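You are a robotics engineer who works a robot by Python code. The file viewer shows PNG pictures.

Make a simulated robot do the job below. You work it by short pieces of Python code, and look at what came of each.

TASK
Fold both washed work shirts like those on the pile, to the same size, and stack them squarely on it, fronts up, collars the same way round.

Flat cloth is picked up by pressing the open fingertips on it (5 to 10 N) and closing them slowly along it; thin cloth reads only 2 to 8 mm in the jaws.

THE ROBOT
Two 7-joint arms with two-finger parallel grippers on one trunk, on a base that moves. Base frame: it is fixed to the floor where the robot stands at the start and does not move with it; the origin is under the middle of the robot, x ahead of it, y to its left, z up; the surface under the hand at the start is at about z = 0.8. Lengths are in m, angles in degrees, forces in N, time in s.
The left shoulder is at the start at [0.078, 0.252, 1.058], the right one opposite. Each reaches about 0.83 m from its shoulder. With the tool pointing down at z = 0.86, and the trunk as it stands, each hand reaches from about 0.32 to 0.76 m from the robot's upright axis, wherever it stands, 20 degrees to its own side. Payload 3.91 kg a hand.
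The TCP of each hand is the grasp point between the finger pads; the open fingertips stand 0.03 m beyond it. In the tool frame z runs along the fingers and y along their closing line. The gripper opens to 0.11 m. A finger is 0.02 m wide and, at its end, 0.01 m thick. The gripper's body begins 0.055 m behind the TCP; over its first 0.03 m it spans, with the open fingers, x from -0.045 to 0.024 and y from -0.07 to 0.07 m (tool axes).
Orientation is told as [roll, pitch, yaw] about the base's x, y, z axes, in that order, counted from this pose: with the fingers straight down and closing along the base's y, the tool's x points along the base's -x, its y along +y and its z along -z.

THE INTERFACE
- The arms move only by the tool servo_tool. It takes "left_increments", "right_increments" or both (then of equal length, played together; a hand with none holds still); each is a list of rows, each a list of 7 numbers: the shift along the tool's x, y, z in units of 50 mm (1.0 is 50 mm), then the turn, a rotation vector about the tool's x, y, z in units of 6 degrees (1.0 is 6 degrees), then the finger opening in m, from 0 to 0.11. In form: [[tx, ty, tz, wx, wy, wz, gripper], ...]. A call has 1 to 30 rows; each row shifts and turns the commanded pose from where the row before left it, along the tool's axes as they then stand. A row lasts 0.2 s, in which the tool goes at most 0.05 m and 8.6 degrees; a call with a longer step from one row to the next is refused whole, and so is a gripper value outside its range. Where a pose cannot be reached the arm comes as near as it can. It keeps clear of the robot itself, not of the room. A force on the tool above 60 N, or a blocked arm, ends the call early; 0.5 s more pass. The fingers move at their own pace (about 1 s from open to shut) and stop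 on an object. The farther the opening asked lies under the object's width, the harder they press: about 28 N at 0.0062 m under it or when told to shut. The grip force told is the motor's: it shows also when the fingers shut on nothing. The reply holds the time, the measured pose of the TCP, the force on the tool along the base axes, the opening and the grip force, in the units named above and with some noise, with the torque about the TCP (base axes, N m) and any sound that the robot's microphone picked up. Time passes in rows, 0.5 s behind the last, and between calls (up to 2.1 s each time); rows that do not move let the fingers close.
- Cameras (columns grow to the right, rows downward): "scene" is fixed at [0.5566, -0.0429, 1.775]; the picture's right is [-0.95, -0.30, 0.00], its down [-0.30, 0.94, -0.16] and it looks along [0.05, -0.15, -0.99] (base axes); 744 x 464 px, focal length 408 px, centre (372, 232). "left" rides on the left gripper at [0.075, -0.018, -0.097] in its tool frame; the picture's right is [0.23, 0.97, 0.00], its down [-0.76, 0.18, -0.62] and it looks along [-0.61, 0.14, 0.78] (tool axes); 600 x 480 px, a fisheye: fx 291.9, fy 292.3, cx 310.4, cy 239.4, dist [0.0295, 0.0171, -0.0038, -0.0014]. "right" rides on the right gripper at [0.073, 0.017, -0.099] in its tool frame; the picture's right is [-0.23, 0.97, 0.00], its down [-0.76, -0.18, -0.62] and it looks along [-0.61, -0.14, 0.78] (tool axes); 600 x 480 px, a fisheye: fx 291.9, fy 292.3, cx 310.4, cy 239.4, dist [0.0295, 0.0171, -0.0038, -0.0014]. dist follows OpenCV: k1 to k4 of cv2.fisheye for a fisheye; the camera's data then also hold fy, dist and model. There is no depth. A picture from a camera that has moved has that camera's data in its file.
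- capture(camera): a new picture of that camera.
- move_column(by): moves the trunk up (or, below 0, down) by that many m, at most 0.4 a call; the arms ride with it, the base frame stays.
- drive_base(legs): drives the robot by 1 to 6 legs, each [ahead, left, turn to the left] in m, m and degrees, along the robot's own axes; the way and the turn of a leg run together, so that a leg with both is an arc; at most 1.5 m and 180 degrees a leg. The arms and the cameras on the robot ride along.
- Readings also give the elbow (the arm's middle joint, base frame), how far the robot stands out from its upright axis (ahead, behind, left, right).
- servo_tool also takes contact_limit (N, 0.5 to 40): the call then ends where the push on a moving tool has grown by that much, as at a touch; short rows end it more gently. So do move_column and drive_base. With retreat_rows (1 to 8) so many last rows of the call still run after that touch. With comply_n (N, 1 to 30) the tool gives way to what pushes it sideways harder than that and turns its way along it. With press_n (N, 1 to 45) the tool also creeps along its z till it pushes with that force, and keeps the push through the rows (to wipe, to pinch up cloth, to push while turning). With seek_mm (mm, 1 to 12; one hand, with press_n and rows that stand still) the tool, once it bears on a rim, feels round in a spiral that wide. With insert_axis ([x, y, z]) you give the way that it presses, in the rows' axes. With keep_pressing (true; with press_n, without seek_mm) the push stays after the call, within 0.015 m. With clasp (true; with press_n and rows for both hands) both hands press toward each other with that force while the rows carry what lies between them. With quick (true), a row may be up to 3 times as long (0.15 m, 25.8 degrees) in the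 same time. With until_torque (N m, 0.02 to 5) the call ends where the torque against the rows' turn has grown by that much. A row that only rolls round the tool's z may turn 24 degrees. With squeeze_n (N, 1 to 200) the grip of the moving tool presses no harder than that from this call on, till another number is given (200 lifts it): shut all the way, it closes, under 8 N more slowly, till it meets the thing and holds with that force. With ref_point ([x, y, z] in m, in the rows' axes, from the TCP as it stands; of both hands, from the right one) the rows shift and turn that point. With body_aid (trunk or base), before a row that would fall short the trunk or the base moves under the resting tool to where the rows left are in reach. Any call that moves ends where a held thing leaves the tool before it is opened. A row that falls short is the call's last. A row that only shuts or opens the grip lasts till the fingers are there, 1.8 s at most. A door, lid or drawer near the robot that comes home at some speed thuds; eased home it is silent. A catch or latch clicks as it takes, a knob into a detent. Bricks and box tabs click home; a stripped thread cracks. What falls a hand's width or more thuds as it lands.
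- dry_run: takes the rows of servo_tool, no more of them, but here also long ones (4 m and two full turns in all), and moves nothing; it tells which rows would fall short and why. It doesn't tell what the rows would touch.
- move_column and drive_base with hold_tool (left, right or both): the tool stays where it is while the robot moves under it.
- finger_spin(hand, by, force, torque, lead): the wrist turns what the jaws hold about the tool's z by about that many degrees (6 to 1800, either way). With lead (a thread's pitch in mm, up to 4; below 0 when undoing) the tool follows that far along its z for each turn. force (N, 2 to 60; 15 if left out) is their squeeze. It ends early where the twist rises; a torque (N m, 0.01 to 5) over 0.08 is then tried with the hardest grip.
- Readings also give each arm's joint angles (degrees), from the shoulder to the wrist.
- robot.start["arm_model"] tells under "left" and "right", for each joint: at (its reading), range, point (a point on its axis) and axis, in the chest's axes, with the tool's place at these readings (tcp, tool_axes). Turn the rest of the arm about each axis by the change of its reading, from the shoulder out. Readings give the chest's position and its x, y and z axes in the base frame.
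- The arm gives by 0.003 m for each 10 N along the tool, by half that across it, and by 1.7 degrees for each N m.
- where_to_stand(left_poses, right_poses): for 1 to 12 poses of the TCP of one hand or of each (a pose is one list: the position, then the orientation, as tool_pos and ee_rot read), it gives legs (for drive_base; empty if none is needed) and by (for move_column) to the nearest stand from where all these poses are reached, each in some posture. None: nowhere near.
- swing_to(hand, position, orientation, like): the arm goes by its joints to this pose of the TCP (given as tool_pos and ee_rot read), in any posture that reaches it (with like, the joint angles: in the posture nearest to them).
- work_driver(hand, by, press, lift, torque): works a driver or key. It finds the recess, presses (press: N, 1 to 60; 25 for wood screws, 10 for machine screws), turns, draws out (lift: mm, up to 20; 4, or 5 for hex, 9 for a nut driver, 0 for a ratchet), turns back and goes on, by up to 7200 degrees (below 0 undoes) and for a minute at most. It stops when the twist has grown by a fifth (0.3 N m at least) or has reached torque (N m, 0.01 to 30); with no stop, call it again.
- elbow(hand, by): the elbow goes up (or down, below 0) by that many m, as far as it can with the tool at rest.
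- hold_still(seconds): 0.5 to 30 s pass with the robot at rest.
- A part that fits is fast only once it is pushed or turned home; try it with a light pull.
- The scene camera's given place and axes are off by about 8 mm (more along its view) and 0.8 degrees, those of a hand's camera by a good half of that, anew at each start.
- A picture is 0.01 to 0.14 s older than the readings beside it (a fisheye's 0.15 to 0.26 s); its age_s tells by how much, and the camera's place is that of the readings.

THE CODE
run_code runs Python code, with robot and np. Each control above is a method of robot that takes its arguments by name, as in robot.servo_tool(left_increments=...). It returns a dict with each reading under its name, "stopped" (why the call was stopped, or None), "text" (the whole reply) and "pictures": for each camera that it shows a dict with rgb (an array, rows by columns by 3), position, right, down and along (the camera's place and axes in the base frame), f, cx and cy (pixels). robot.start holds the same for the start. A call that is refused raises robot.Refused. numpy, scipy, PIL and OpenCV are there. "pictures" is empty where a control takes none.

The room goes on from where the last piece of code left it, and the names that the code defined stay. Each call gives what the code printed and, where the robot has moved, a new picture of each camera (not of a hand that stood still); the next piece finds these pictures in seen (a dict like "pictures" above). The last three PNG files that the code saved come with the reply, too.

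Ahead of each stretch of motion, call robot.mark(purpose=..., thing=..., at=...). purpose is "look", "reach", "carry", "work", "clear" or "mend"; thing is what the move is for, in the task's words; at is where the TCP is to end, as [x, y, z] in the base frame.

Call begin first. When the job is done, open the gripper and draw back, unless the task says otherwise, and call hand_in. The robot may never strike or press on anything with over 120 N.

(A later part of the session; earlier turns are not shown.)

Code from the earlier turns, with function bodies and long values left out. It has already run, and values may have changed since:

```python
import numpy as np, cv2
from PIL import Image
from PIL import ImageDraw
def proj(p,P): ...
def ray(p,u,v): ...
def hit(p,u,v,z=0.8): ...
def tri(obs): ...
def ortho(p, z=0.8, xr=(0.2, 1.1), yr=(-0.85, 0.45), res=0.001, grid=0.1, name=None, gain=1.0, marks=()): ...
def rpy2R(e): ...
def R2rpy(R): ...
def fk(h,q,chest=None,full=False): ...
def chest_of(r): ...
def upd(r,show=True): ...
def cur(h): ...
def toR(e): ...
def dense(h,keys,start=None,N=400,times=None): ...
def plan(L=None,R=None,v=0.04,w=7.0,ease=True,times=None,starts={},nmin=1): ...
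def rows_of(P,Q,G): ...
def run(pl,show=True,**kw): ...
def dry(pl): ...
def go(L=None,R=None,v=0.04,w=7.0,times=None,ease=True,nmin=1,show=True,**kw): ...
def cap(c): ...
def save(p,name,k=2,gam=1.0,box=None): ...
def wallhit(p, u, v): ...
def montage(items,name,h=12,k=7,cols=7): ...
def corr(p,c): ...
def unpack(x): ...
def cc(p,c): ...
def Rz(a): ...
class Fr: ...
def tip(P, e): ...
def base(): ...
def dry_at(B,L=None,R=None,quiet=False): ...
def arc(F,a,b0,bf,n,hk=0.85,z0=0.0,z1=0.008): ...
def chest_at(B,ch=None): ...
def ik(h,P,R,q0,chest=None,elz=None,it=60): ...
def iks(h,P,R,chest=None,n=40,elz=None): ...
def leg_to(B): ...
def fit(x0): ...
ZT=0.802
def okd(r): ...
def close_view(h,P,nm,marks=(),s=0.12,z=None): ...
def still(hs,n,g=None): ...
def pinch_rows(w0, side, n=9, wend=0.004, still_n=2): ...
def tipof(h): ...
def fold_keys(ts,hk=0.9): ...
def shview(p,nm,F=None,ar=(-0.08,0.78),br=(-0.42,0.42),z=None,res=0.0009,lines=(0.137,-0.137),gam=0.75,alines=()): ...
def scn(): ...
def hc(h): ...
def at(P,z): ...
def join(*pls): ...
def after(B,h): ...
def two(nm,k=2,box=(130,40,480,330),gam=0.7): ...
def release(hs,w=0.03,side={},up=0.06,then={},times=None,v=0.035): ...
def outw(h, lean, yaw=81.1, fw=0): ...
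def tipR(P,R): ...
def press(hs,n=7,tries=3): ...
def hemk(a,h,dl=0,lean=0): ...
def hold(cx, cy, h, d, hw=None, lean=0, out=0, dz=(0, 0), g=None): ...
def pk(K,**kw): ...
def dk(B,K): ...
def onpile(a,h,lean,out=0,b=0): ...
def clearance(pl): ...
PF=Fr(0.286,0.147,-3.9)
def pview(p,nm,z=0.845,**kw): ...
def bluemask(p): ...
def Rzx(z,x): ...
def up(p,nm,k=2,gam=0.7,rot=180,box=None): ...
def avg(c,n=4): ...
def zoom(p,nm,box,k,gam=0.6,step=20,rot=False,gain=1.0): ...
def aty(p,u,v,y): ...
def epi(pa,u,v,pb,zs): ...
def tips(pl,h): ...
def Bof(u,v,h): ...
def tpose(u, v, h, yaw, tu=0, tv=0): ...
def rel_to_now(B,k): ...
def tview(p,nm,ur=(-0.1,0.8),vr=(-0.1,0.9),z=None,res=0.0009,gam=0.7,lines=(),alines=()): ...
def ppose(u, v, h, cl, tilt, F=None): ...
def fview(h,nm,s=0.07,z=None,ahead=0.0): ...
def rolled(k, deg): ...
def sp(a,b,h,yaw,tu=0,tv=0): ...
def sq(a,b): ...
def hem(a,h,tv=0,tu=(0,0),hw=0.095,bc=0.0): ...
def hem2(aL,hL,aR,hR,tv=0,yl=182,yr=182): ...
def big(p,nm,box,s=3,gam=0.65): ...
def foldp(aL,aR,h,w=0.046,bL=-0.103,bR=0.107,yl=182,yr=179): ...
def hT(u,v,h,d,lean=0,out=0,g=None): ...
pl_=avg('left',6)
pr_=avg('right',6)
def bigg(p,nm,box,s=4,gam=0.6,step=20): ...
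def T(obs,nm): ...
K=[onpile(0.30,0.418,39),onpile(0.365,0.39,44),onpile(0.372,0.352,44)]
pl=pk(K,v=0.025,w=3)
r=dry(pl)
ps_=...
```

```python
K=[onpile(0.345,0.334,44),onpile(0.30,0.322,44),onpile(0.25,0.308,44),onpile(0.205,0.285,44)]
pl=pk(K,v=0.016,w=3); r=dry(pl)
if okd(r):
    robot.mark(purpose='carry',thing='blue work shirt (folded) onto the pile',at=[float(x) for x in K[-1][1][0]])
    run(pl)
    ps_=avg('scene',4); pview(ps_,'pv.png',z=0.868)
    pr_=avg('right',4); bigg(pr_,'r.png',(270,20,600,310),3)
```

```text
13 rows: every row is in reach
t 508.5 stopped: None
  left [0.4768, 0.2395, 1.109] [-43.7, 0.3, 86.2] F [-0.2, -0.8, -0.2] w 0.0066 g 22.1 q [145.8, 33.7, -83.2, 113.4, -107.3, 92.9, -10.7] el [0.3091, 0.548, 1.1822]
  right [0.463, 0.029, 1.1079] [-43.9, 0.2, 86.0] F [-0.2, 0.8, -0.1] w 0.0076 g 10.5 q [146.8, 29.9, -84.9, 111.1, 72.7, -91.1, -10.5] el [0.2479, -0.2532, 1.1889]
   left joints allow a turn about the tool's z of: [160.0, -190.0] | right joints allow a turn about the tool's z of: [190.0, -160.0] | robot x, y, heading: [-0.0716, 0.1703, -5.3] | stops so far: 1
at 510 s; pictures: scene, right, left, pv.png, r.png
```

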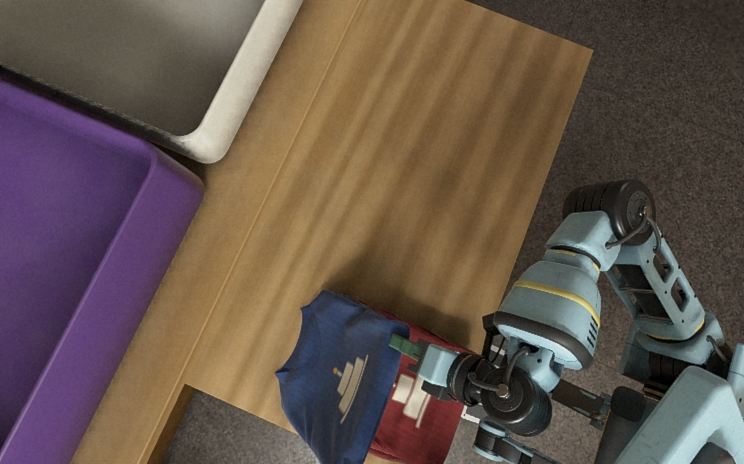

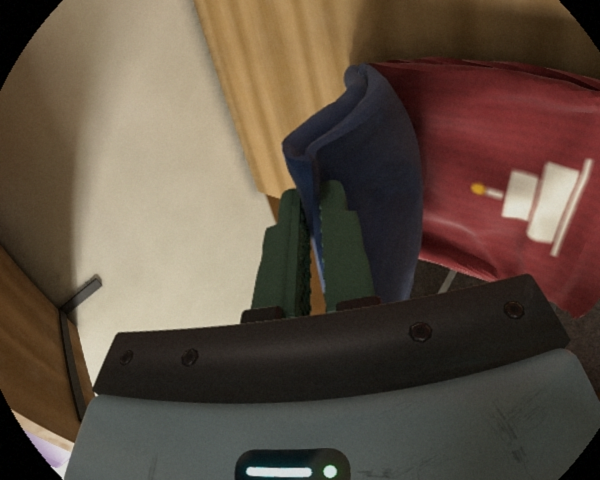

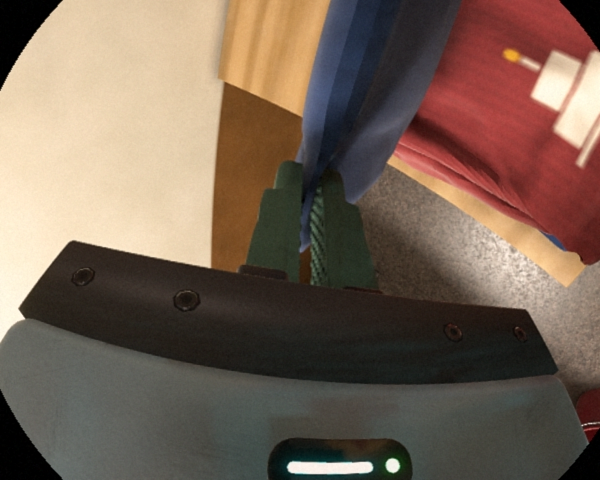

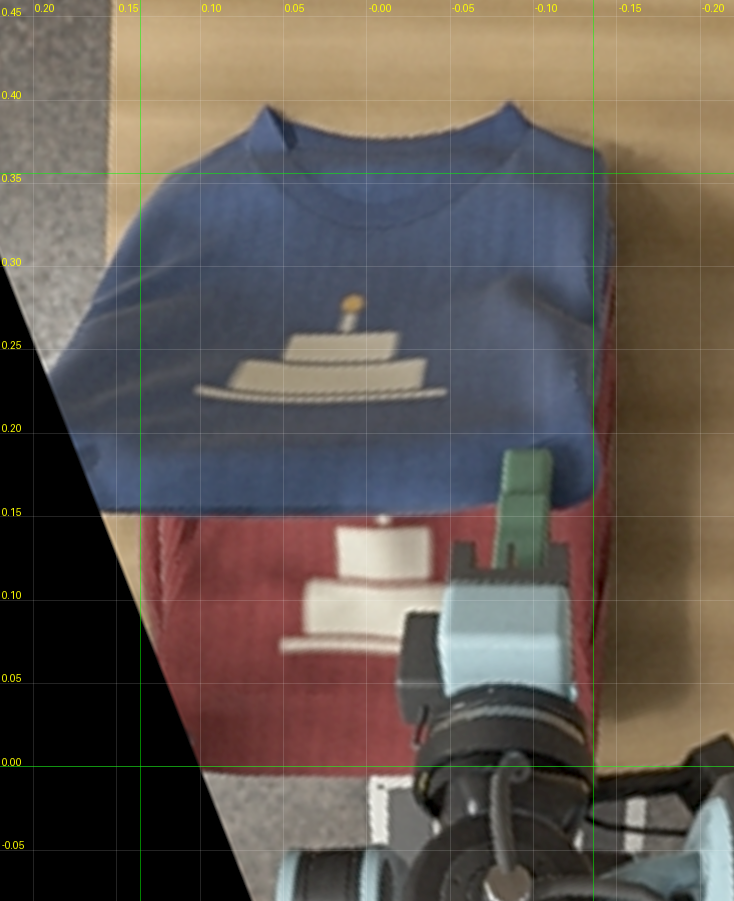

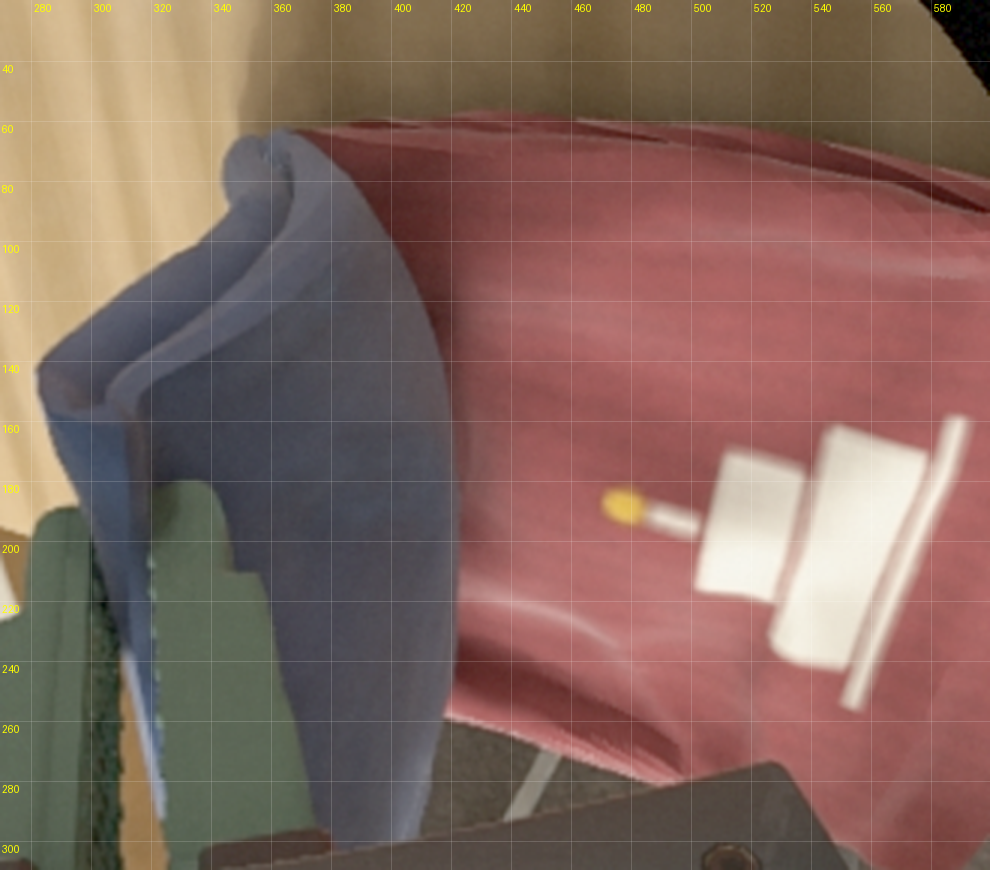

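```python
K=[onpile(0.16,0.281,43,b=0.004)]
pl=pk(K,v=0.012,w=3); r=dry(pl)
if okd(r):
    robot.mark(purpose='carry',thing='blue work shirt (folded) onto the pile',at=[float(x) for x in K[-1][1][0]])
    run(pl)
    ps_=avg('scene',4); pview(ps_,'pv.png',z=0.868)
    pr_=avg('right',4); bigg(pr_,'r.png',(270,20,600,310),3)
```

```text
5 rows: every row is in reach
t 511.7 stopped: None
  left [0.4326, 0.2461, 1.1052] [-43.2, 0.1, 86.2] F [-0.2, -0.6, -0.2] w 0.0066 g 22.4 q [146.9, 35.4, -81.2, 121.7, -104.1, 96.6, -4.8] el [0.302, 0.558, 1.1849]
  right [0.4185, 0.0365, 1.1053] [-43.3, 0.0, 86.1] F [-0.4, 0.2, -0.6] w 0.0076 g 10.0 q [147.8, 30.5, -82.7, 118.7, 75.6, -95.0, -4.1] el [0.2439, -0.2562, 1.194]
   left joints allow a turn about the tool's z of: [170.0, -180.0] | right joints allow a turn about the tool's z of: [180.0, -170.0] | robot x, y, heading: [-0.0716, 0.1703, -5.3] | stops so far: 1
at 512 s; pictures: scene, right, left, pv.png, r.png
```

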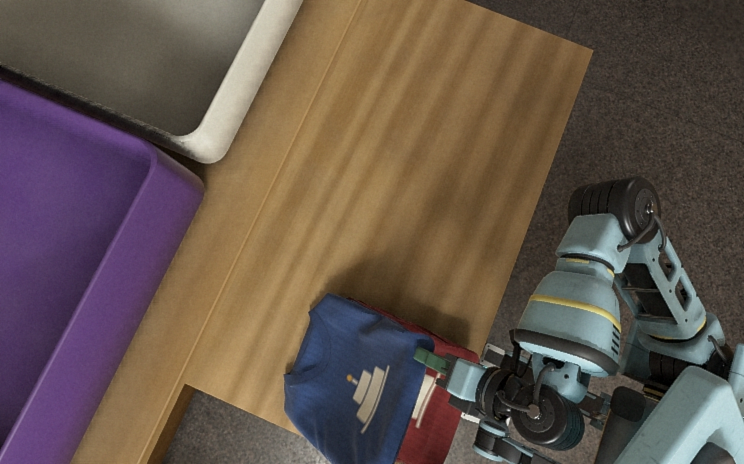

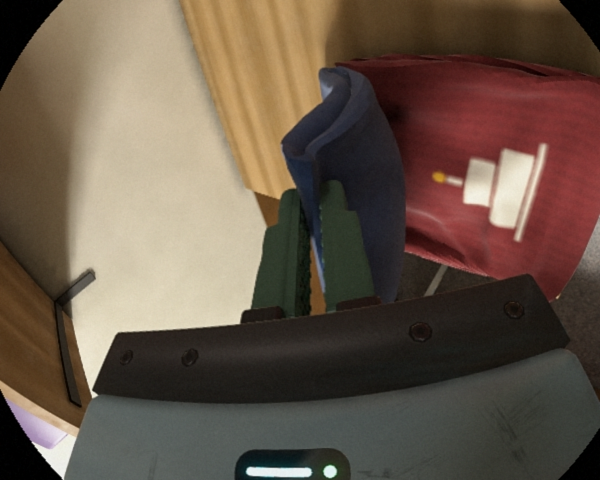

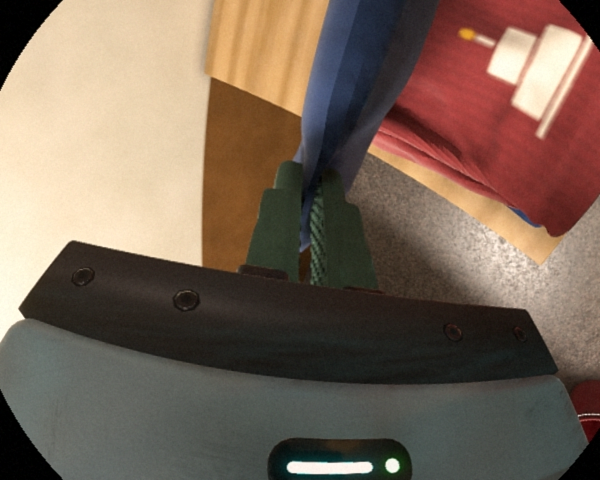

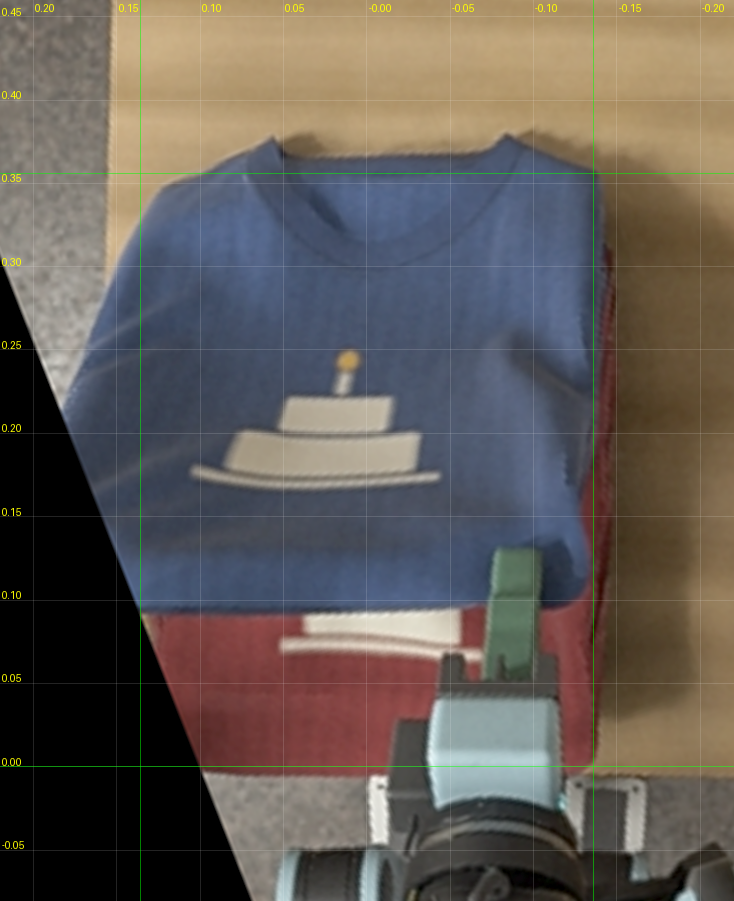

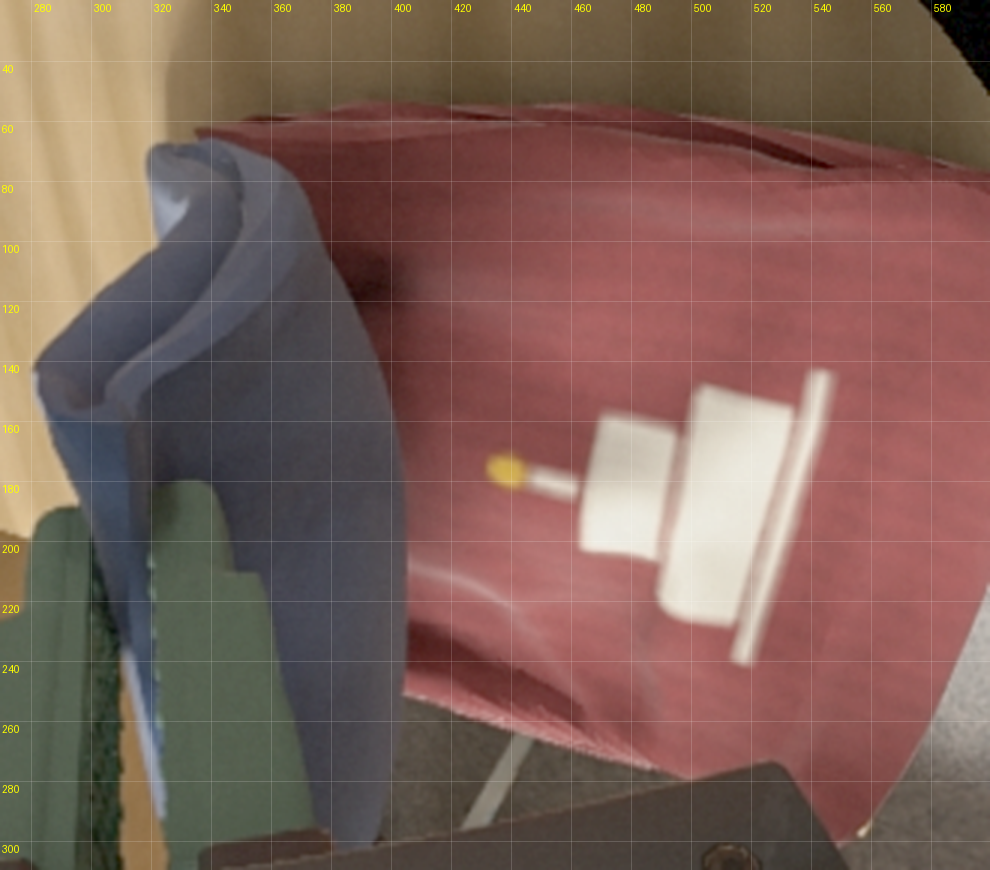

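```python
K=[onpile(0.132,0.277,42,b=0.004)]
pl=pk(K,v=0.010,w=3); r=dry(pl)
if okd(r):
    robot.mark(purpose='carry',thing='blue work shirt (folded) onto the pile',at=[float(x) for x in K[-1][1][0]])
    run(pl)
    ps_=avg('scene',4); pview(ps_,'pv.png',z=0.872)
    pr_=avg('right',4); bigg(pr_,'r.png',(270,20,600,310),3)
```

```text
5 rows: every row is in reach
t 513.5 stopped: None
  left [0.4054, 0.2478, 1.1012] [-42.1, -0.2, 86.2] F [-0.2, -0.6, -0.3] w 0.0066 g 22.4 q [148.0, 35.6, -80.6, 125.9, -100.9, 98.3, -1.0] el [0.2991, 0.559, 1.1911]
  right [0.3902, 0.039, 1.101] [-42.2, -0.1, 86.1] F [-0.3, 0.2, -0.6] w 0.0076 g 10.1 q [148.1, 30.8, -81.2, 123.2, 78.4, -97.1, -0.2] el [0.2409, -0.2569, 1.1971]
   left joints allow a turn about the tool's z of: [170.0, -170.0] | right joints allow a turn about the tool's z of: [170.0, -170.0] | robot x, y, heading: [-0.0716, 0.1704, -5.3] | stops so far: 1
at 514 s; pictures: scene, right, left, pv.png, r.png
```

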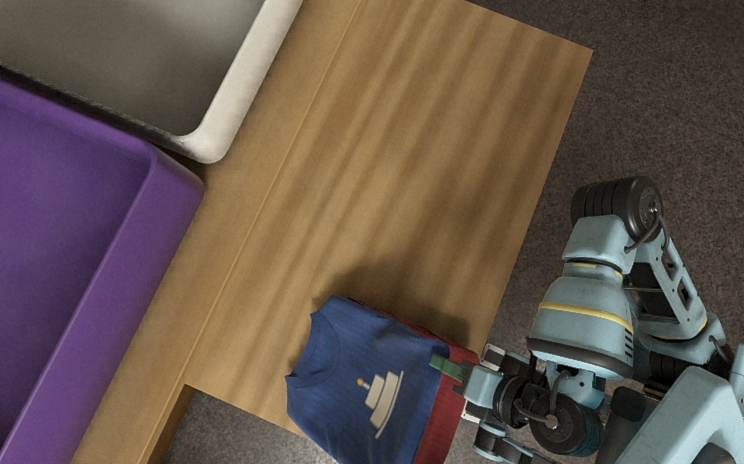

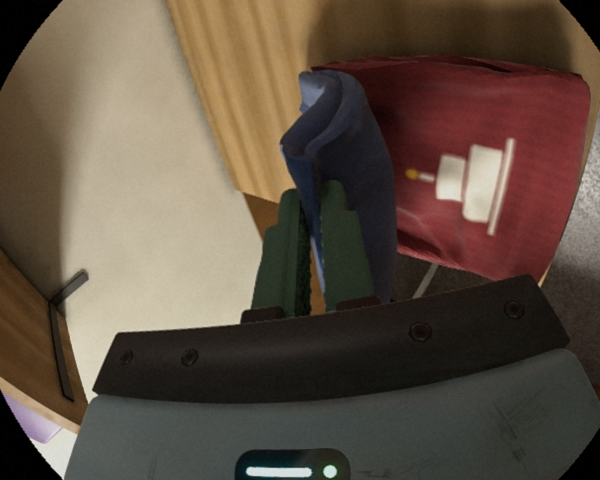

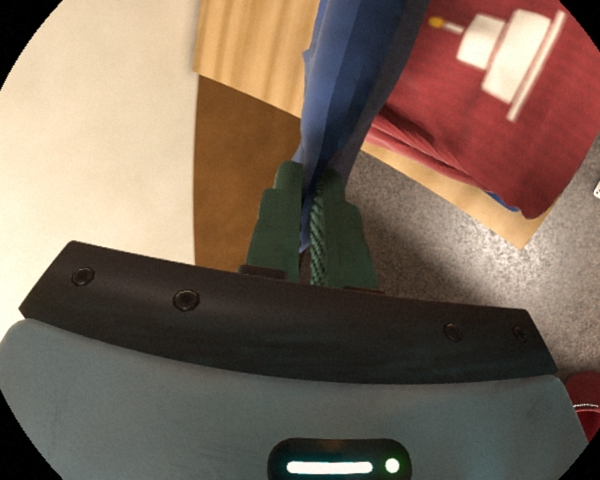

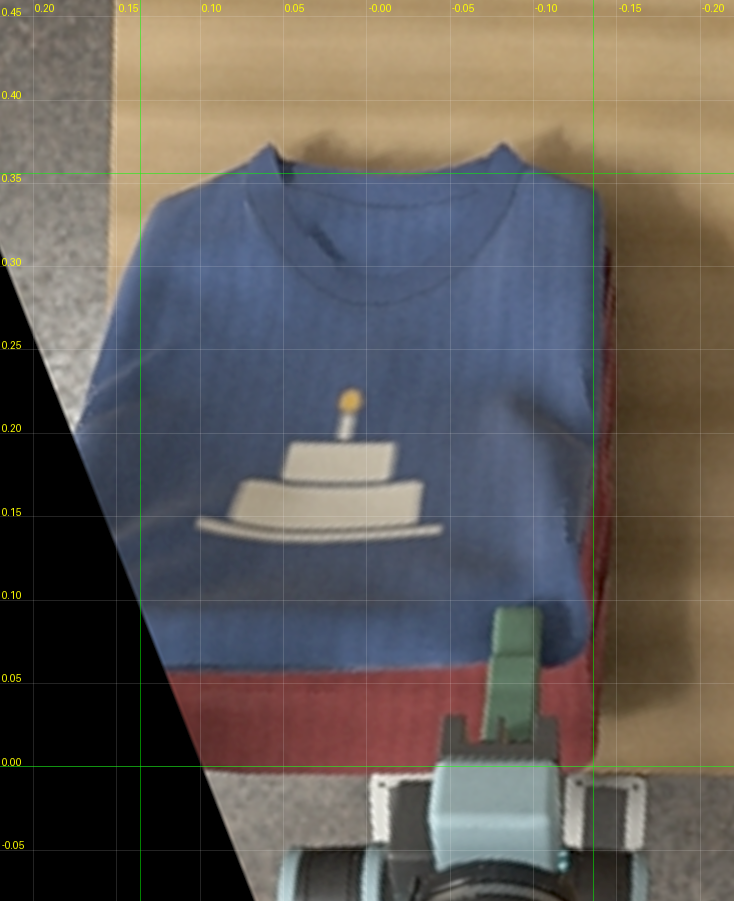

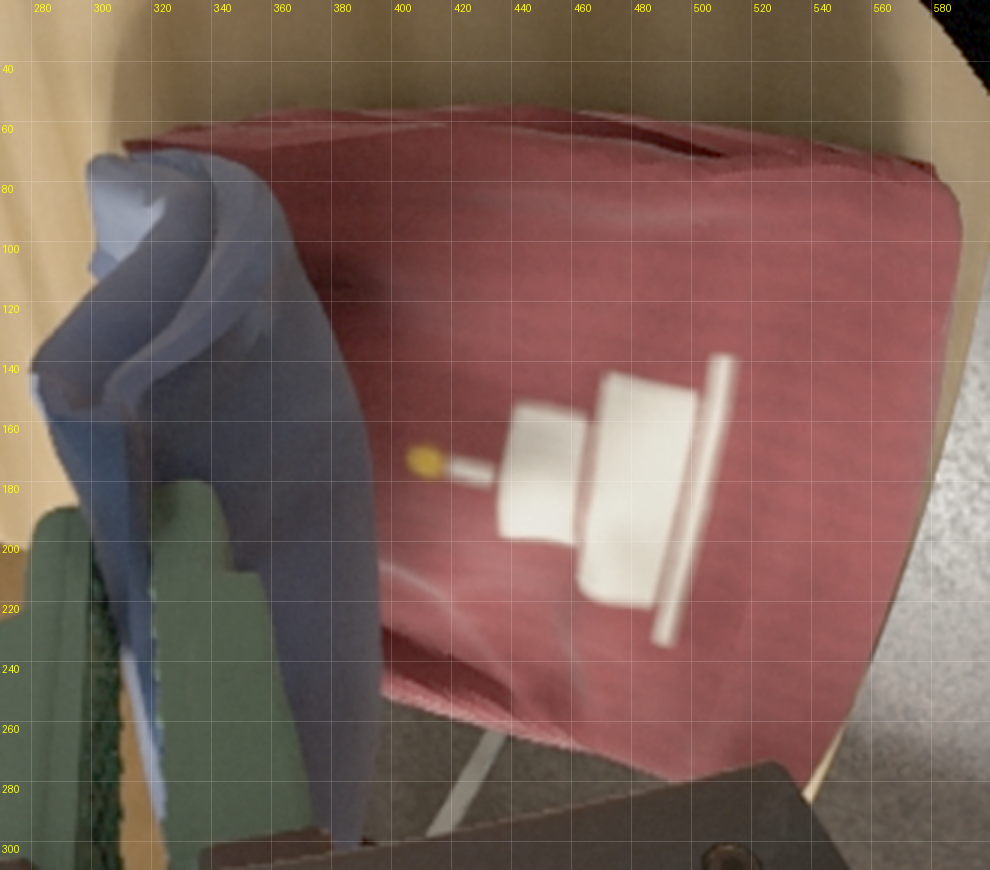

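```python
pl_=avg('left',6); pr_=avg('right',6); ps_=avg('scene',6)
bigg(ps_,'s.png',(270,280,490,464),5); bigg(pr_,'r.png',(270,40,420,190),6,step=10); bigg(pl_,'l.png',(270,0,600,260),3)
```

```text
at 514 s; pictures: s.png, r.png, l.png
```

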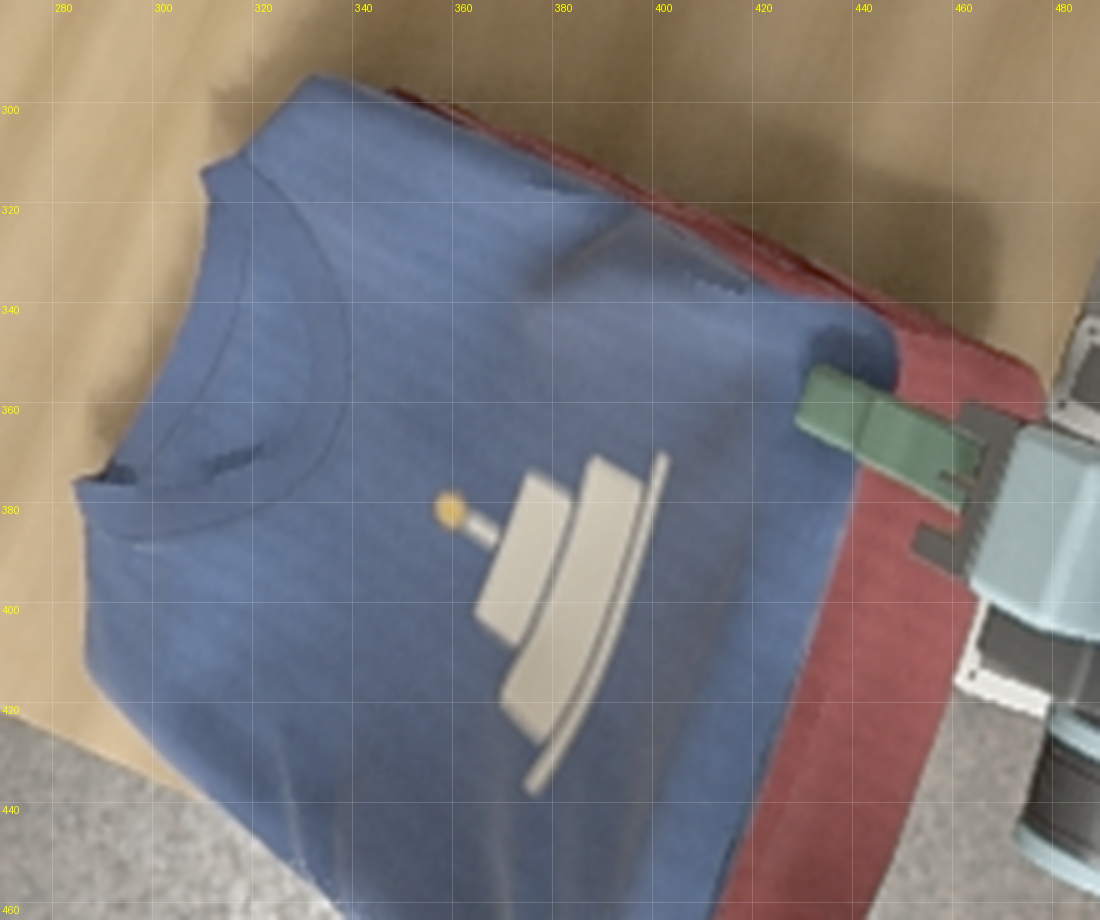

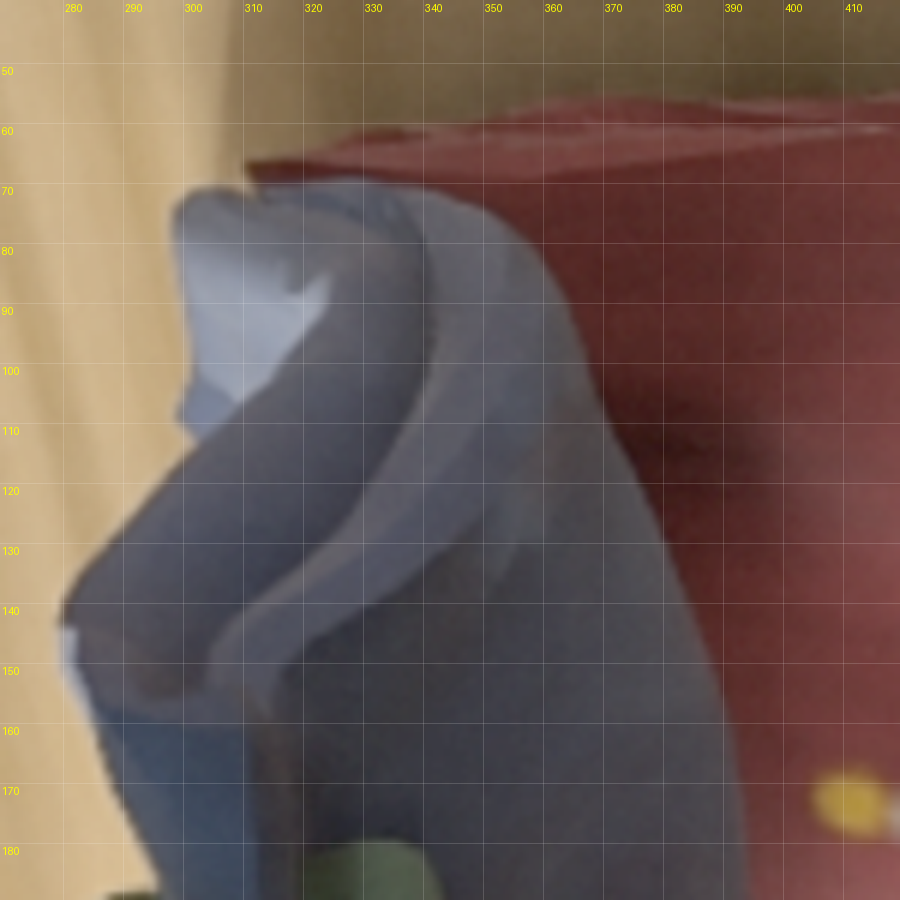

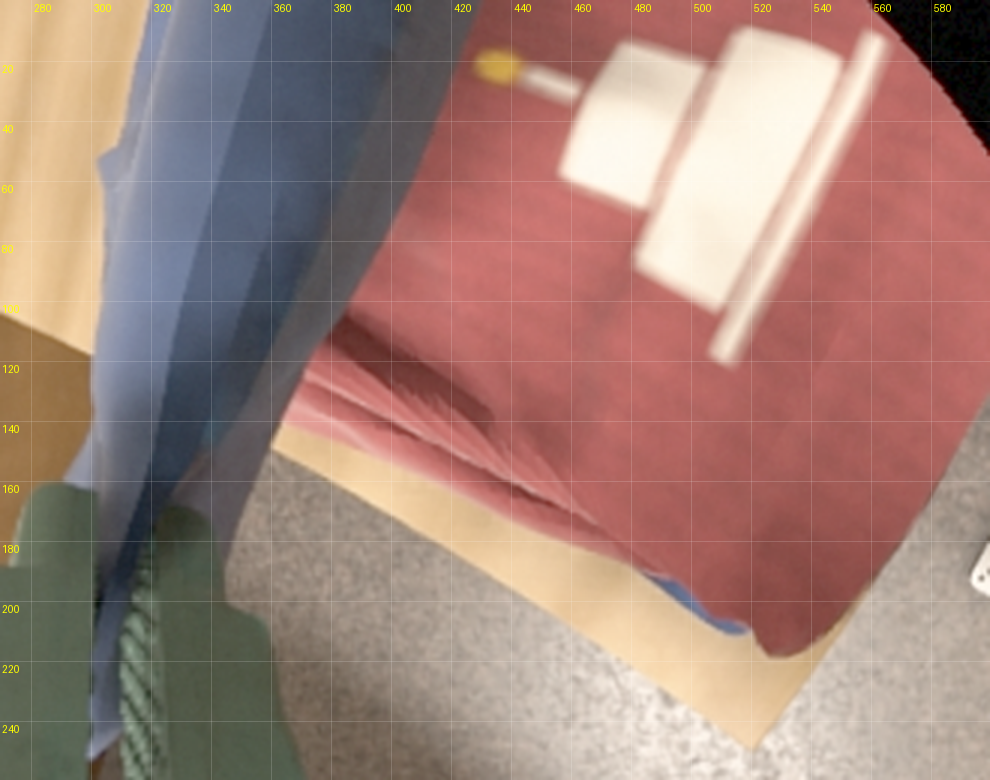

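```python
T([(ps_,332,294.7),(pr_,299,73)],'blue shoulder R')
T([(ps_,309.5,314),(pr_,298.5,109)],'blue tip R')
T([(ps_,284,376),(pl_,302,53)],'blue tip L')
T([(ps_,347,297.5),(pr_,310,66.5)],'red/pile shoulder R')
T([(pl_,436,22),(pr_,411,173)],'red flame')
T([(pl_,510,119),(pr_,491,234)],'red plate L')
T([(pl_,562,12),(pr_,510.5,139)],'red plate R')
T([(pl_,520,250),(pr_,537,287)],'table corner?')
```

```text
blue shoulder R [ 0.3455 -0.1361  0.8593] h 0.057 [array([-0.2,  0.6]), array([-0.3, -0.8])]
blue tip R [ 0.3767 -0.0779  0.8492] h 0.047 [array([-0.1,  0.5]), array([-0.2, -0.6])]
blue tip L [0.3777 0.0662 0.8403] h 0.038 [array([ 0. , -0.1]), array([-0. ,  0.1])]
red/pile shoulder R [ 0.3116 -0.1435  0.8699] h 0.068 [array([-0.1,  0.3]), array([-0.1, -0.5])]
red flame [ 0.1784 -0.0111  0.8798] h 0.078 [array([0.8, 0.4]), array([-0.7, -0.1])]
red plate L [0.0764 0.0501 0.8719] h 0.07 [array([1.9, 1.3]), array([-1.7, -0.6])]
red plate R [ 0.07   -0.0666  0.8669] h 0.065 [array([1.4, 0.8]), array([-1.4, -0.4])]
table corner? [-0.0113  0.1919  0.7852] h -0.017 [array([-0.6, -0.6]), array([0.6, 0.4])]
at 514 s; pictures: none, as the robot has not moved
```

```python
K=[onpile(0.103,0.27,41,b=0.005)]
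pl=pk(K,v=0.010,w=3); r=dry(pl)
if okd(r):
    robot.mark(purpose='carry',thing='blue work shirt (folded) onto the pile',at=[float(x) for x in K[-1][1][0]])
    run(pl)
    ps_=avg('scene',4); pview(ps_,'pv.png',z=0.868)
    pr_=avg('right',4); bigg(pr_,'r.png',(240,30,440,230),5,step=10); bigg(ps_,'s.png',(270,280,490,464),5)
```

```text
5 rows: left hand would fall short: row 2, 3, 4, 5 (row 2: the arm would meet the robot's body; short by 0.008 m and 0.0 degrees; the last pose is in reach with the trunk moved by 0.05 m; with body_aid the robot looks for a place from which the rows are in reach)
at 514 s; pictures: scene
```

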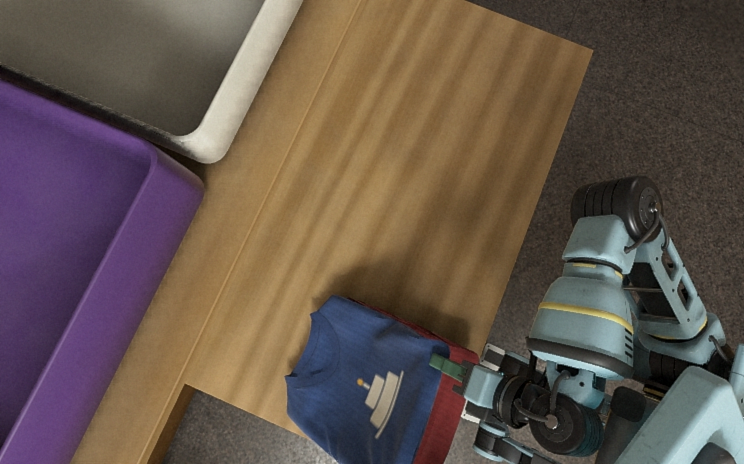

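```python
for a,h,l in [(0.103,0.27,30),(0.103,0.27,35),(0.103,0.27,48),(0.103,0.27,55),(0.098,0.26,41),(0.095,0.255,41),(0.09,0.25,41),(0.09,0.25,35),(0.09,0.25,47)]:
    print(a,h,l,end=' '); dk(base(),[onpile(a,h,l,b=0.005)])
rest=[onpile(0.103,0.27,41,b=0.005),onpile(0.085,0.21,37,b=0.004),onpile(0.06,0.15,30,b=0.003),onpile(0.034,0.10,20,b=0.002)]
b0=base(); B2=tuple(Fr(*b0)(-0.029,0)[:2])+(b0[2],); dk(B2,rest)
```

```text
0.103 0.27 30 [-0.0716, 0.1704, -5.3] ["left hand would fall short: row 1 (row 1: the arm would meet the robot's body; short by 0.022 m and 11.0 degrees; another posture of the arm reaches t"]
0.103 0.27 35 [-0.0716, 0.1704, -5.3] ["left hand would fall short: row 1 (row 1: the arm would meet the robot's body; short by 0.025 m and 7.0 degrees; the last pose is in reach with the tr"]
0.103 0.27 48 [-0.0716, 0.1704, -5.3] ["left hand would fall short: row 1 (row 1: the arm would meet the robot's body; short by 0.031 m and 6.0 degrees; the last pose is in reach with the tr"]
0.103 0.27 55 [-0.0716, 0.1704, -5.3] ["left hand would fall short: row 1 (row 1: the arm would meet the robot's body; short by 0.035 m and 12.0 degrees; the last pose is in reach with the t"]
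0.098 0.26 41 [-0.0716, 0.1704, -5.3] ["left hand would fall short: row 1 (row 1: the arm would meet the robot's body; short by 0.035 m and 1.0 degrees; the last pose is in reach with the tr"]
0.095 0.255 41 [-0.0716, 0.1704, -5.3] ["left hand would fall short: row 1 (row 1: the arm would meet the robot's body; short by 0.039 m and 1.0 degrees; the last pose is in reach with the tr"]
0.09 0.25 41 [-0.0716, 0.1704, -5.3] ["left hand would fall short: row 1 (row 1: the arm would meet the robot's body; short by 0.045 m and 1.0 degrees; the last pose is in reach with the tr"]
0.09 0.25 35 [-0.0716, 0.1704, -5.3] ["left hand would fall short: row 1 (row 1: the arm would meet the robot's body; short by 0.042 m and 6.0 degrees; the last pose is in reach with the tr"]
0.09 0.25 47 [-0.0716, 0.1704, -5.3] ["left hand would fall short: row 1 (row 1: the arm would meet the robot's body; short by 0.048 m and 4.0 degrees; the last pose is in reach with the tr"]
(np.float64(-0.10047601624735288), np.float64(0.17307874703595028), -5.3) ['every row is in reach']
at 514 s; pictures: scene
```

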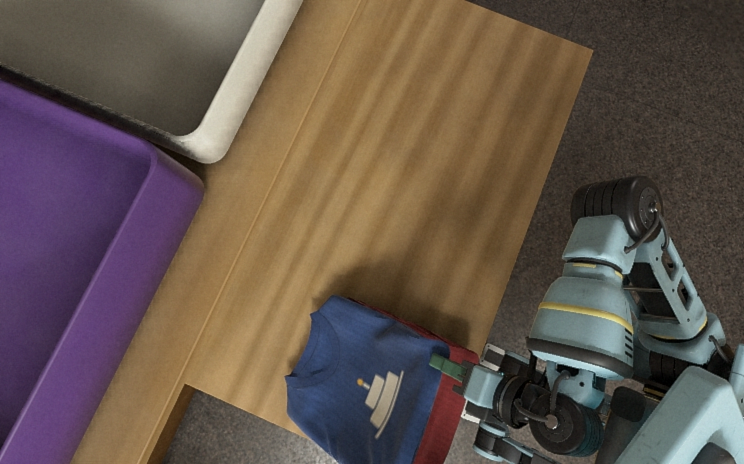

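```python
leg=[-0.026,0.0,0.0]; B2=tuple(float(x) for x in Fr(*base())(leg[0],0)[:2])+(base()[2],)
robot.mark(purpose='carry',thing='blue work shirt (folded) onto the pile',at=after(B2,'right'))
r=upd(robot.drive_base(legs=[leg]))
print([PF.inv(cur(h)[0]+0.03*cur(h)[1][:,2]).round(3) for h in('left','right')])
ps_=avg('scene',4); pview(ps_,'pv.png',z=0.862)
pr_=avg('right',4); bigg(pr_,'r.png',(240,30,440,230),5,step=10); bigg(ps_,'s.png',(270,280,490,464),5)
```

```text
t 515.5 stopped: None
  left [0.3803, 0.2501, 1.1009] [-42.0, -0.3, 86.2] F [-0.4, -0.2, -0.2] w 0.0066 g 23.0 q [148.0, 35.6, -80.6, 125.8, -100.9, 98.4, -1.1] el [0.273, 0.5619, 1.1911]
  right [0.3653, 0.0406, 1.1007] [-41.9, 0.0, 86.2] F [-0.4, 0.3, -0.5] w 0.0076 g 9.7 q [148.1, 30.8, -81.1, 123.0, 78.7, -97.1, -0.4] el [0.2161, -0.2551, 1.1971]
   robot x, y, heading: [-0.095, 0.169, -4.8] | stops so far: 1
[array([0.107, 0.109, 1.079]), array([ 0.106, -0.101,  1.078])]
at 516 s; pictures: scene, right, left, pv.png, r.png, s.png
```

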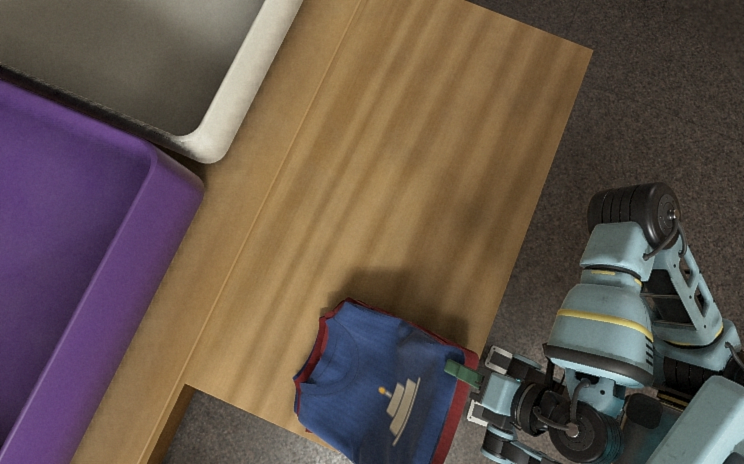

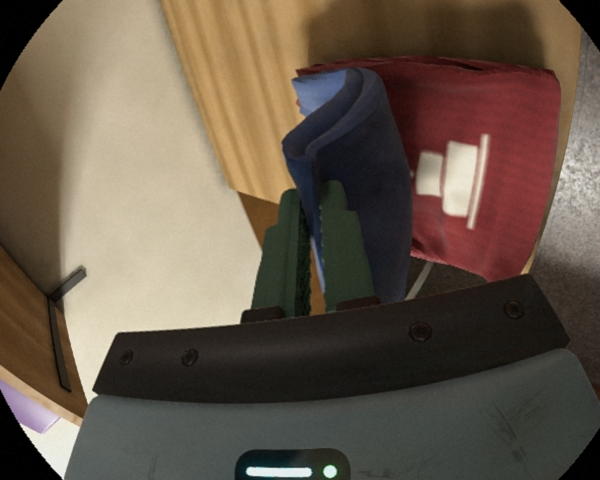

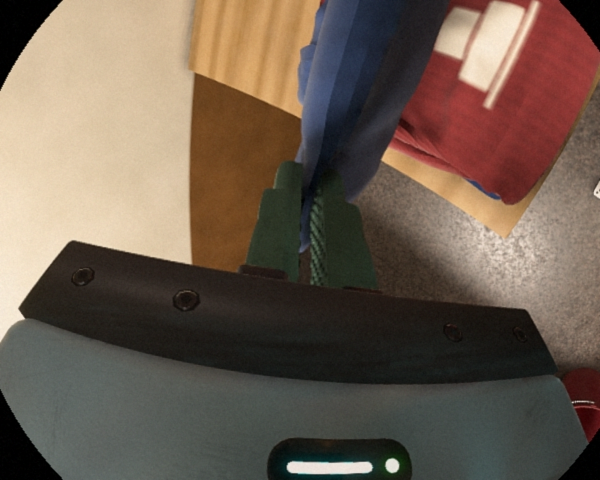

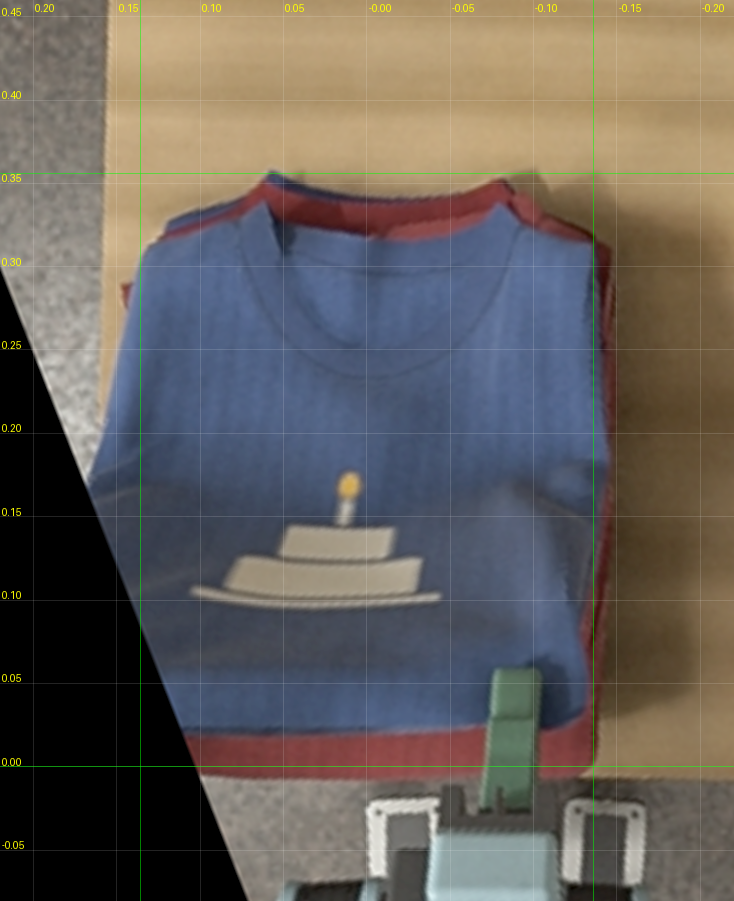

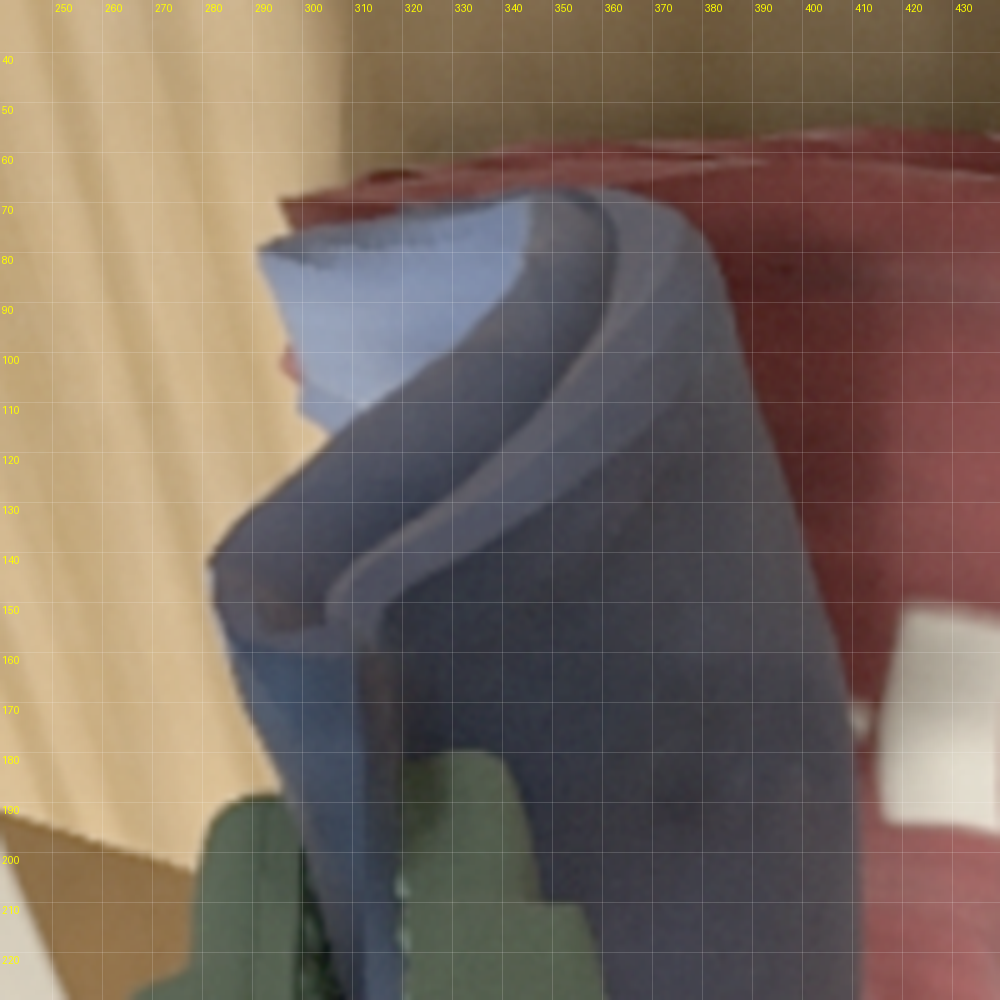

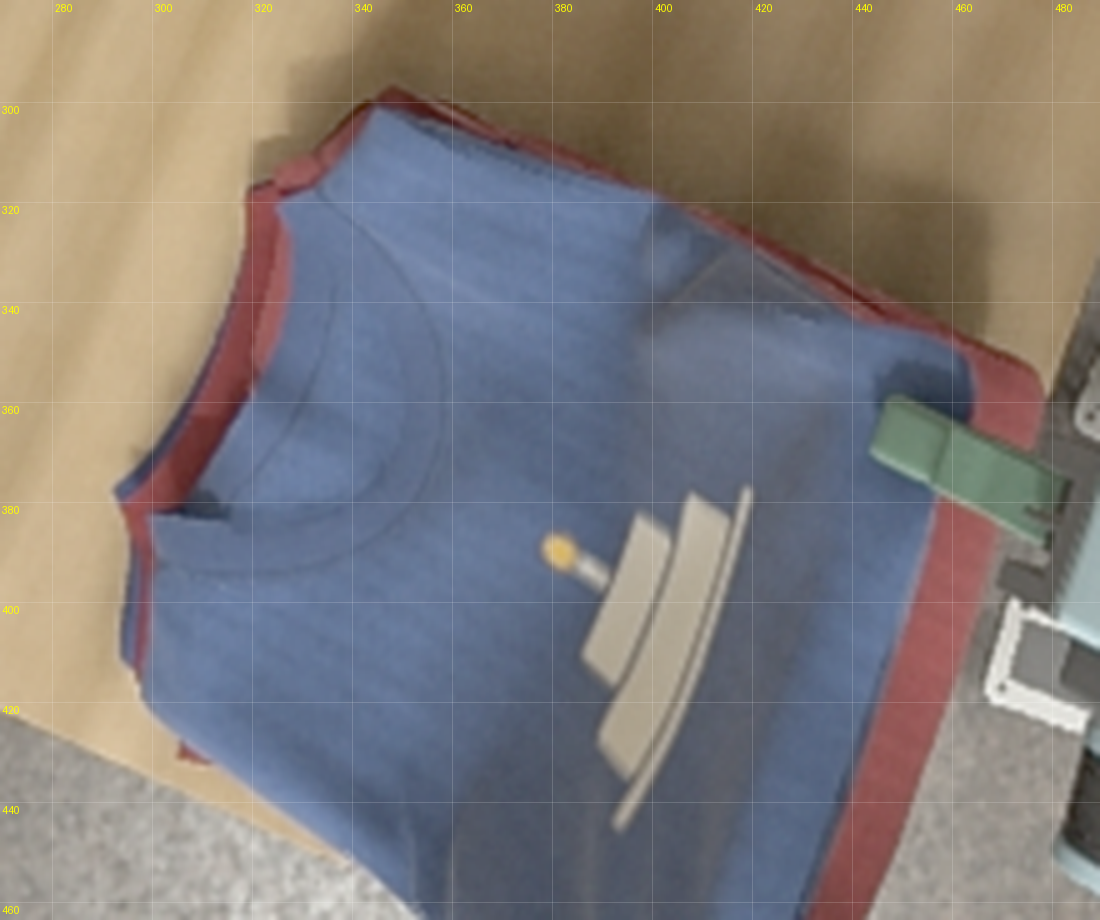

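```python
K=[onpile(0.102,0.225,39,b=0.003),onpile(0.08,0.165,32,b=0.002),onpile(0.055,0.125,25,b=0.001),onpile(0.032,0.10,20,b=0.0)]
pl=pk(K,v=0.018,w=3); r=dry(pl)
if okd(r):
    robot.mark(purpose='carry',thing='blue work shirt (folded) onto the pile',at=[float(x) for x in K[-1][1][0]])
    run(pl)
    ps_=avg('scene',4); pview(ps_,'pv.png',z=0.885)
```

```text
12 rows: every row is in reach
t 519.2 stopped: None
  left [0.3146, 0.2506, 0.9314] [-20.0, 0.2, 86.2] F [0.1, -0.8, 0.8] w 0.0066 g 21.8 q [131.7, 35.8, -89.0, 135.7, -99.7, 92.7, 10.7] el [0.299, 0.56, 1.1101]
  right [0.3004, 0.041, 0.9309] [-19.8, -0.1, 86.1] F [-0.3, 0.2, 0.2] w 0.0074 g 9.5 q [132.3, 32.1, -89.8, 133.1, 80.5, -91.5, 10.0] el [0.2391, -0.264, 1.1141]
   left joints allow a turn about the tool's z of: [180.0, -160.0] | right joints allow a turn about the tool's z of: [160.0, -180.0] | robot x, y, heading: [-0.0952, 0.169, -4.8] | stops so far: 1
at 521 s; pictures: scene, right, left, pv.png
```

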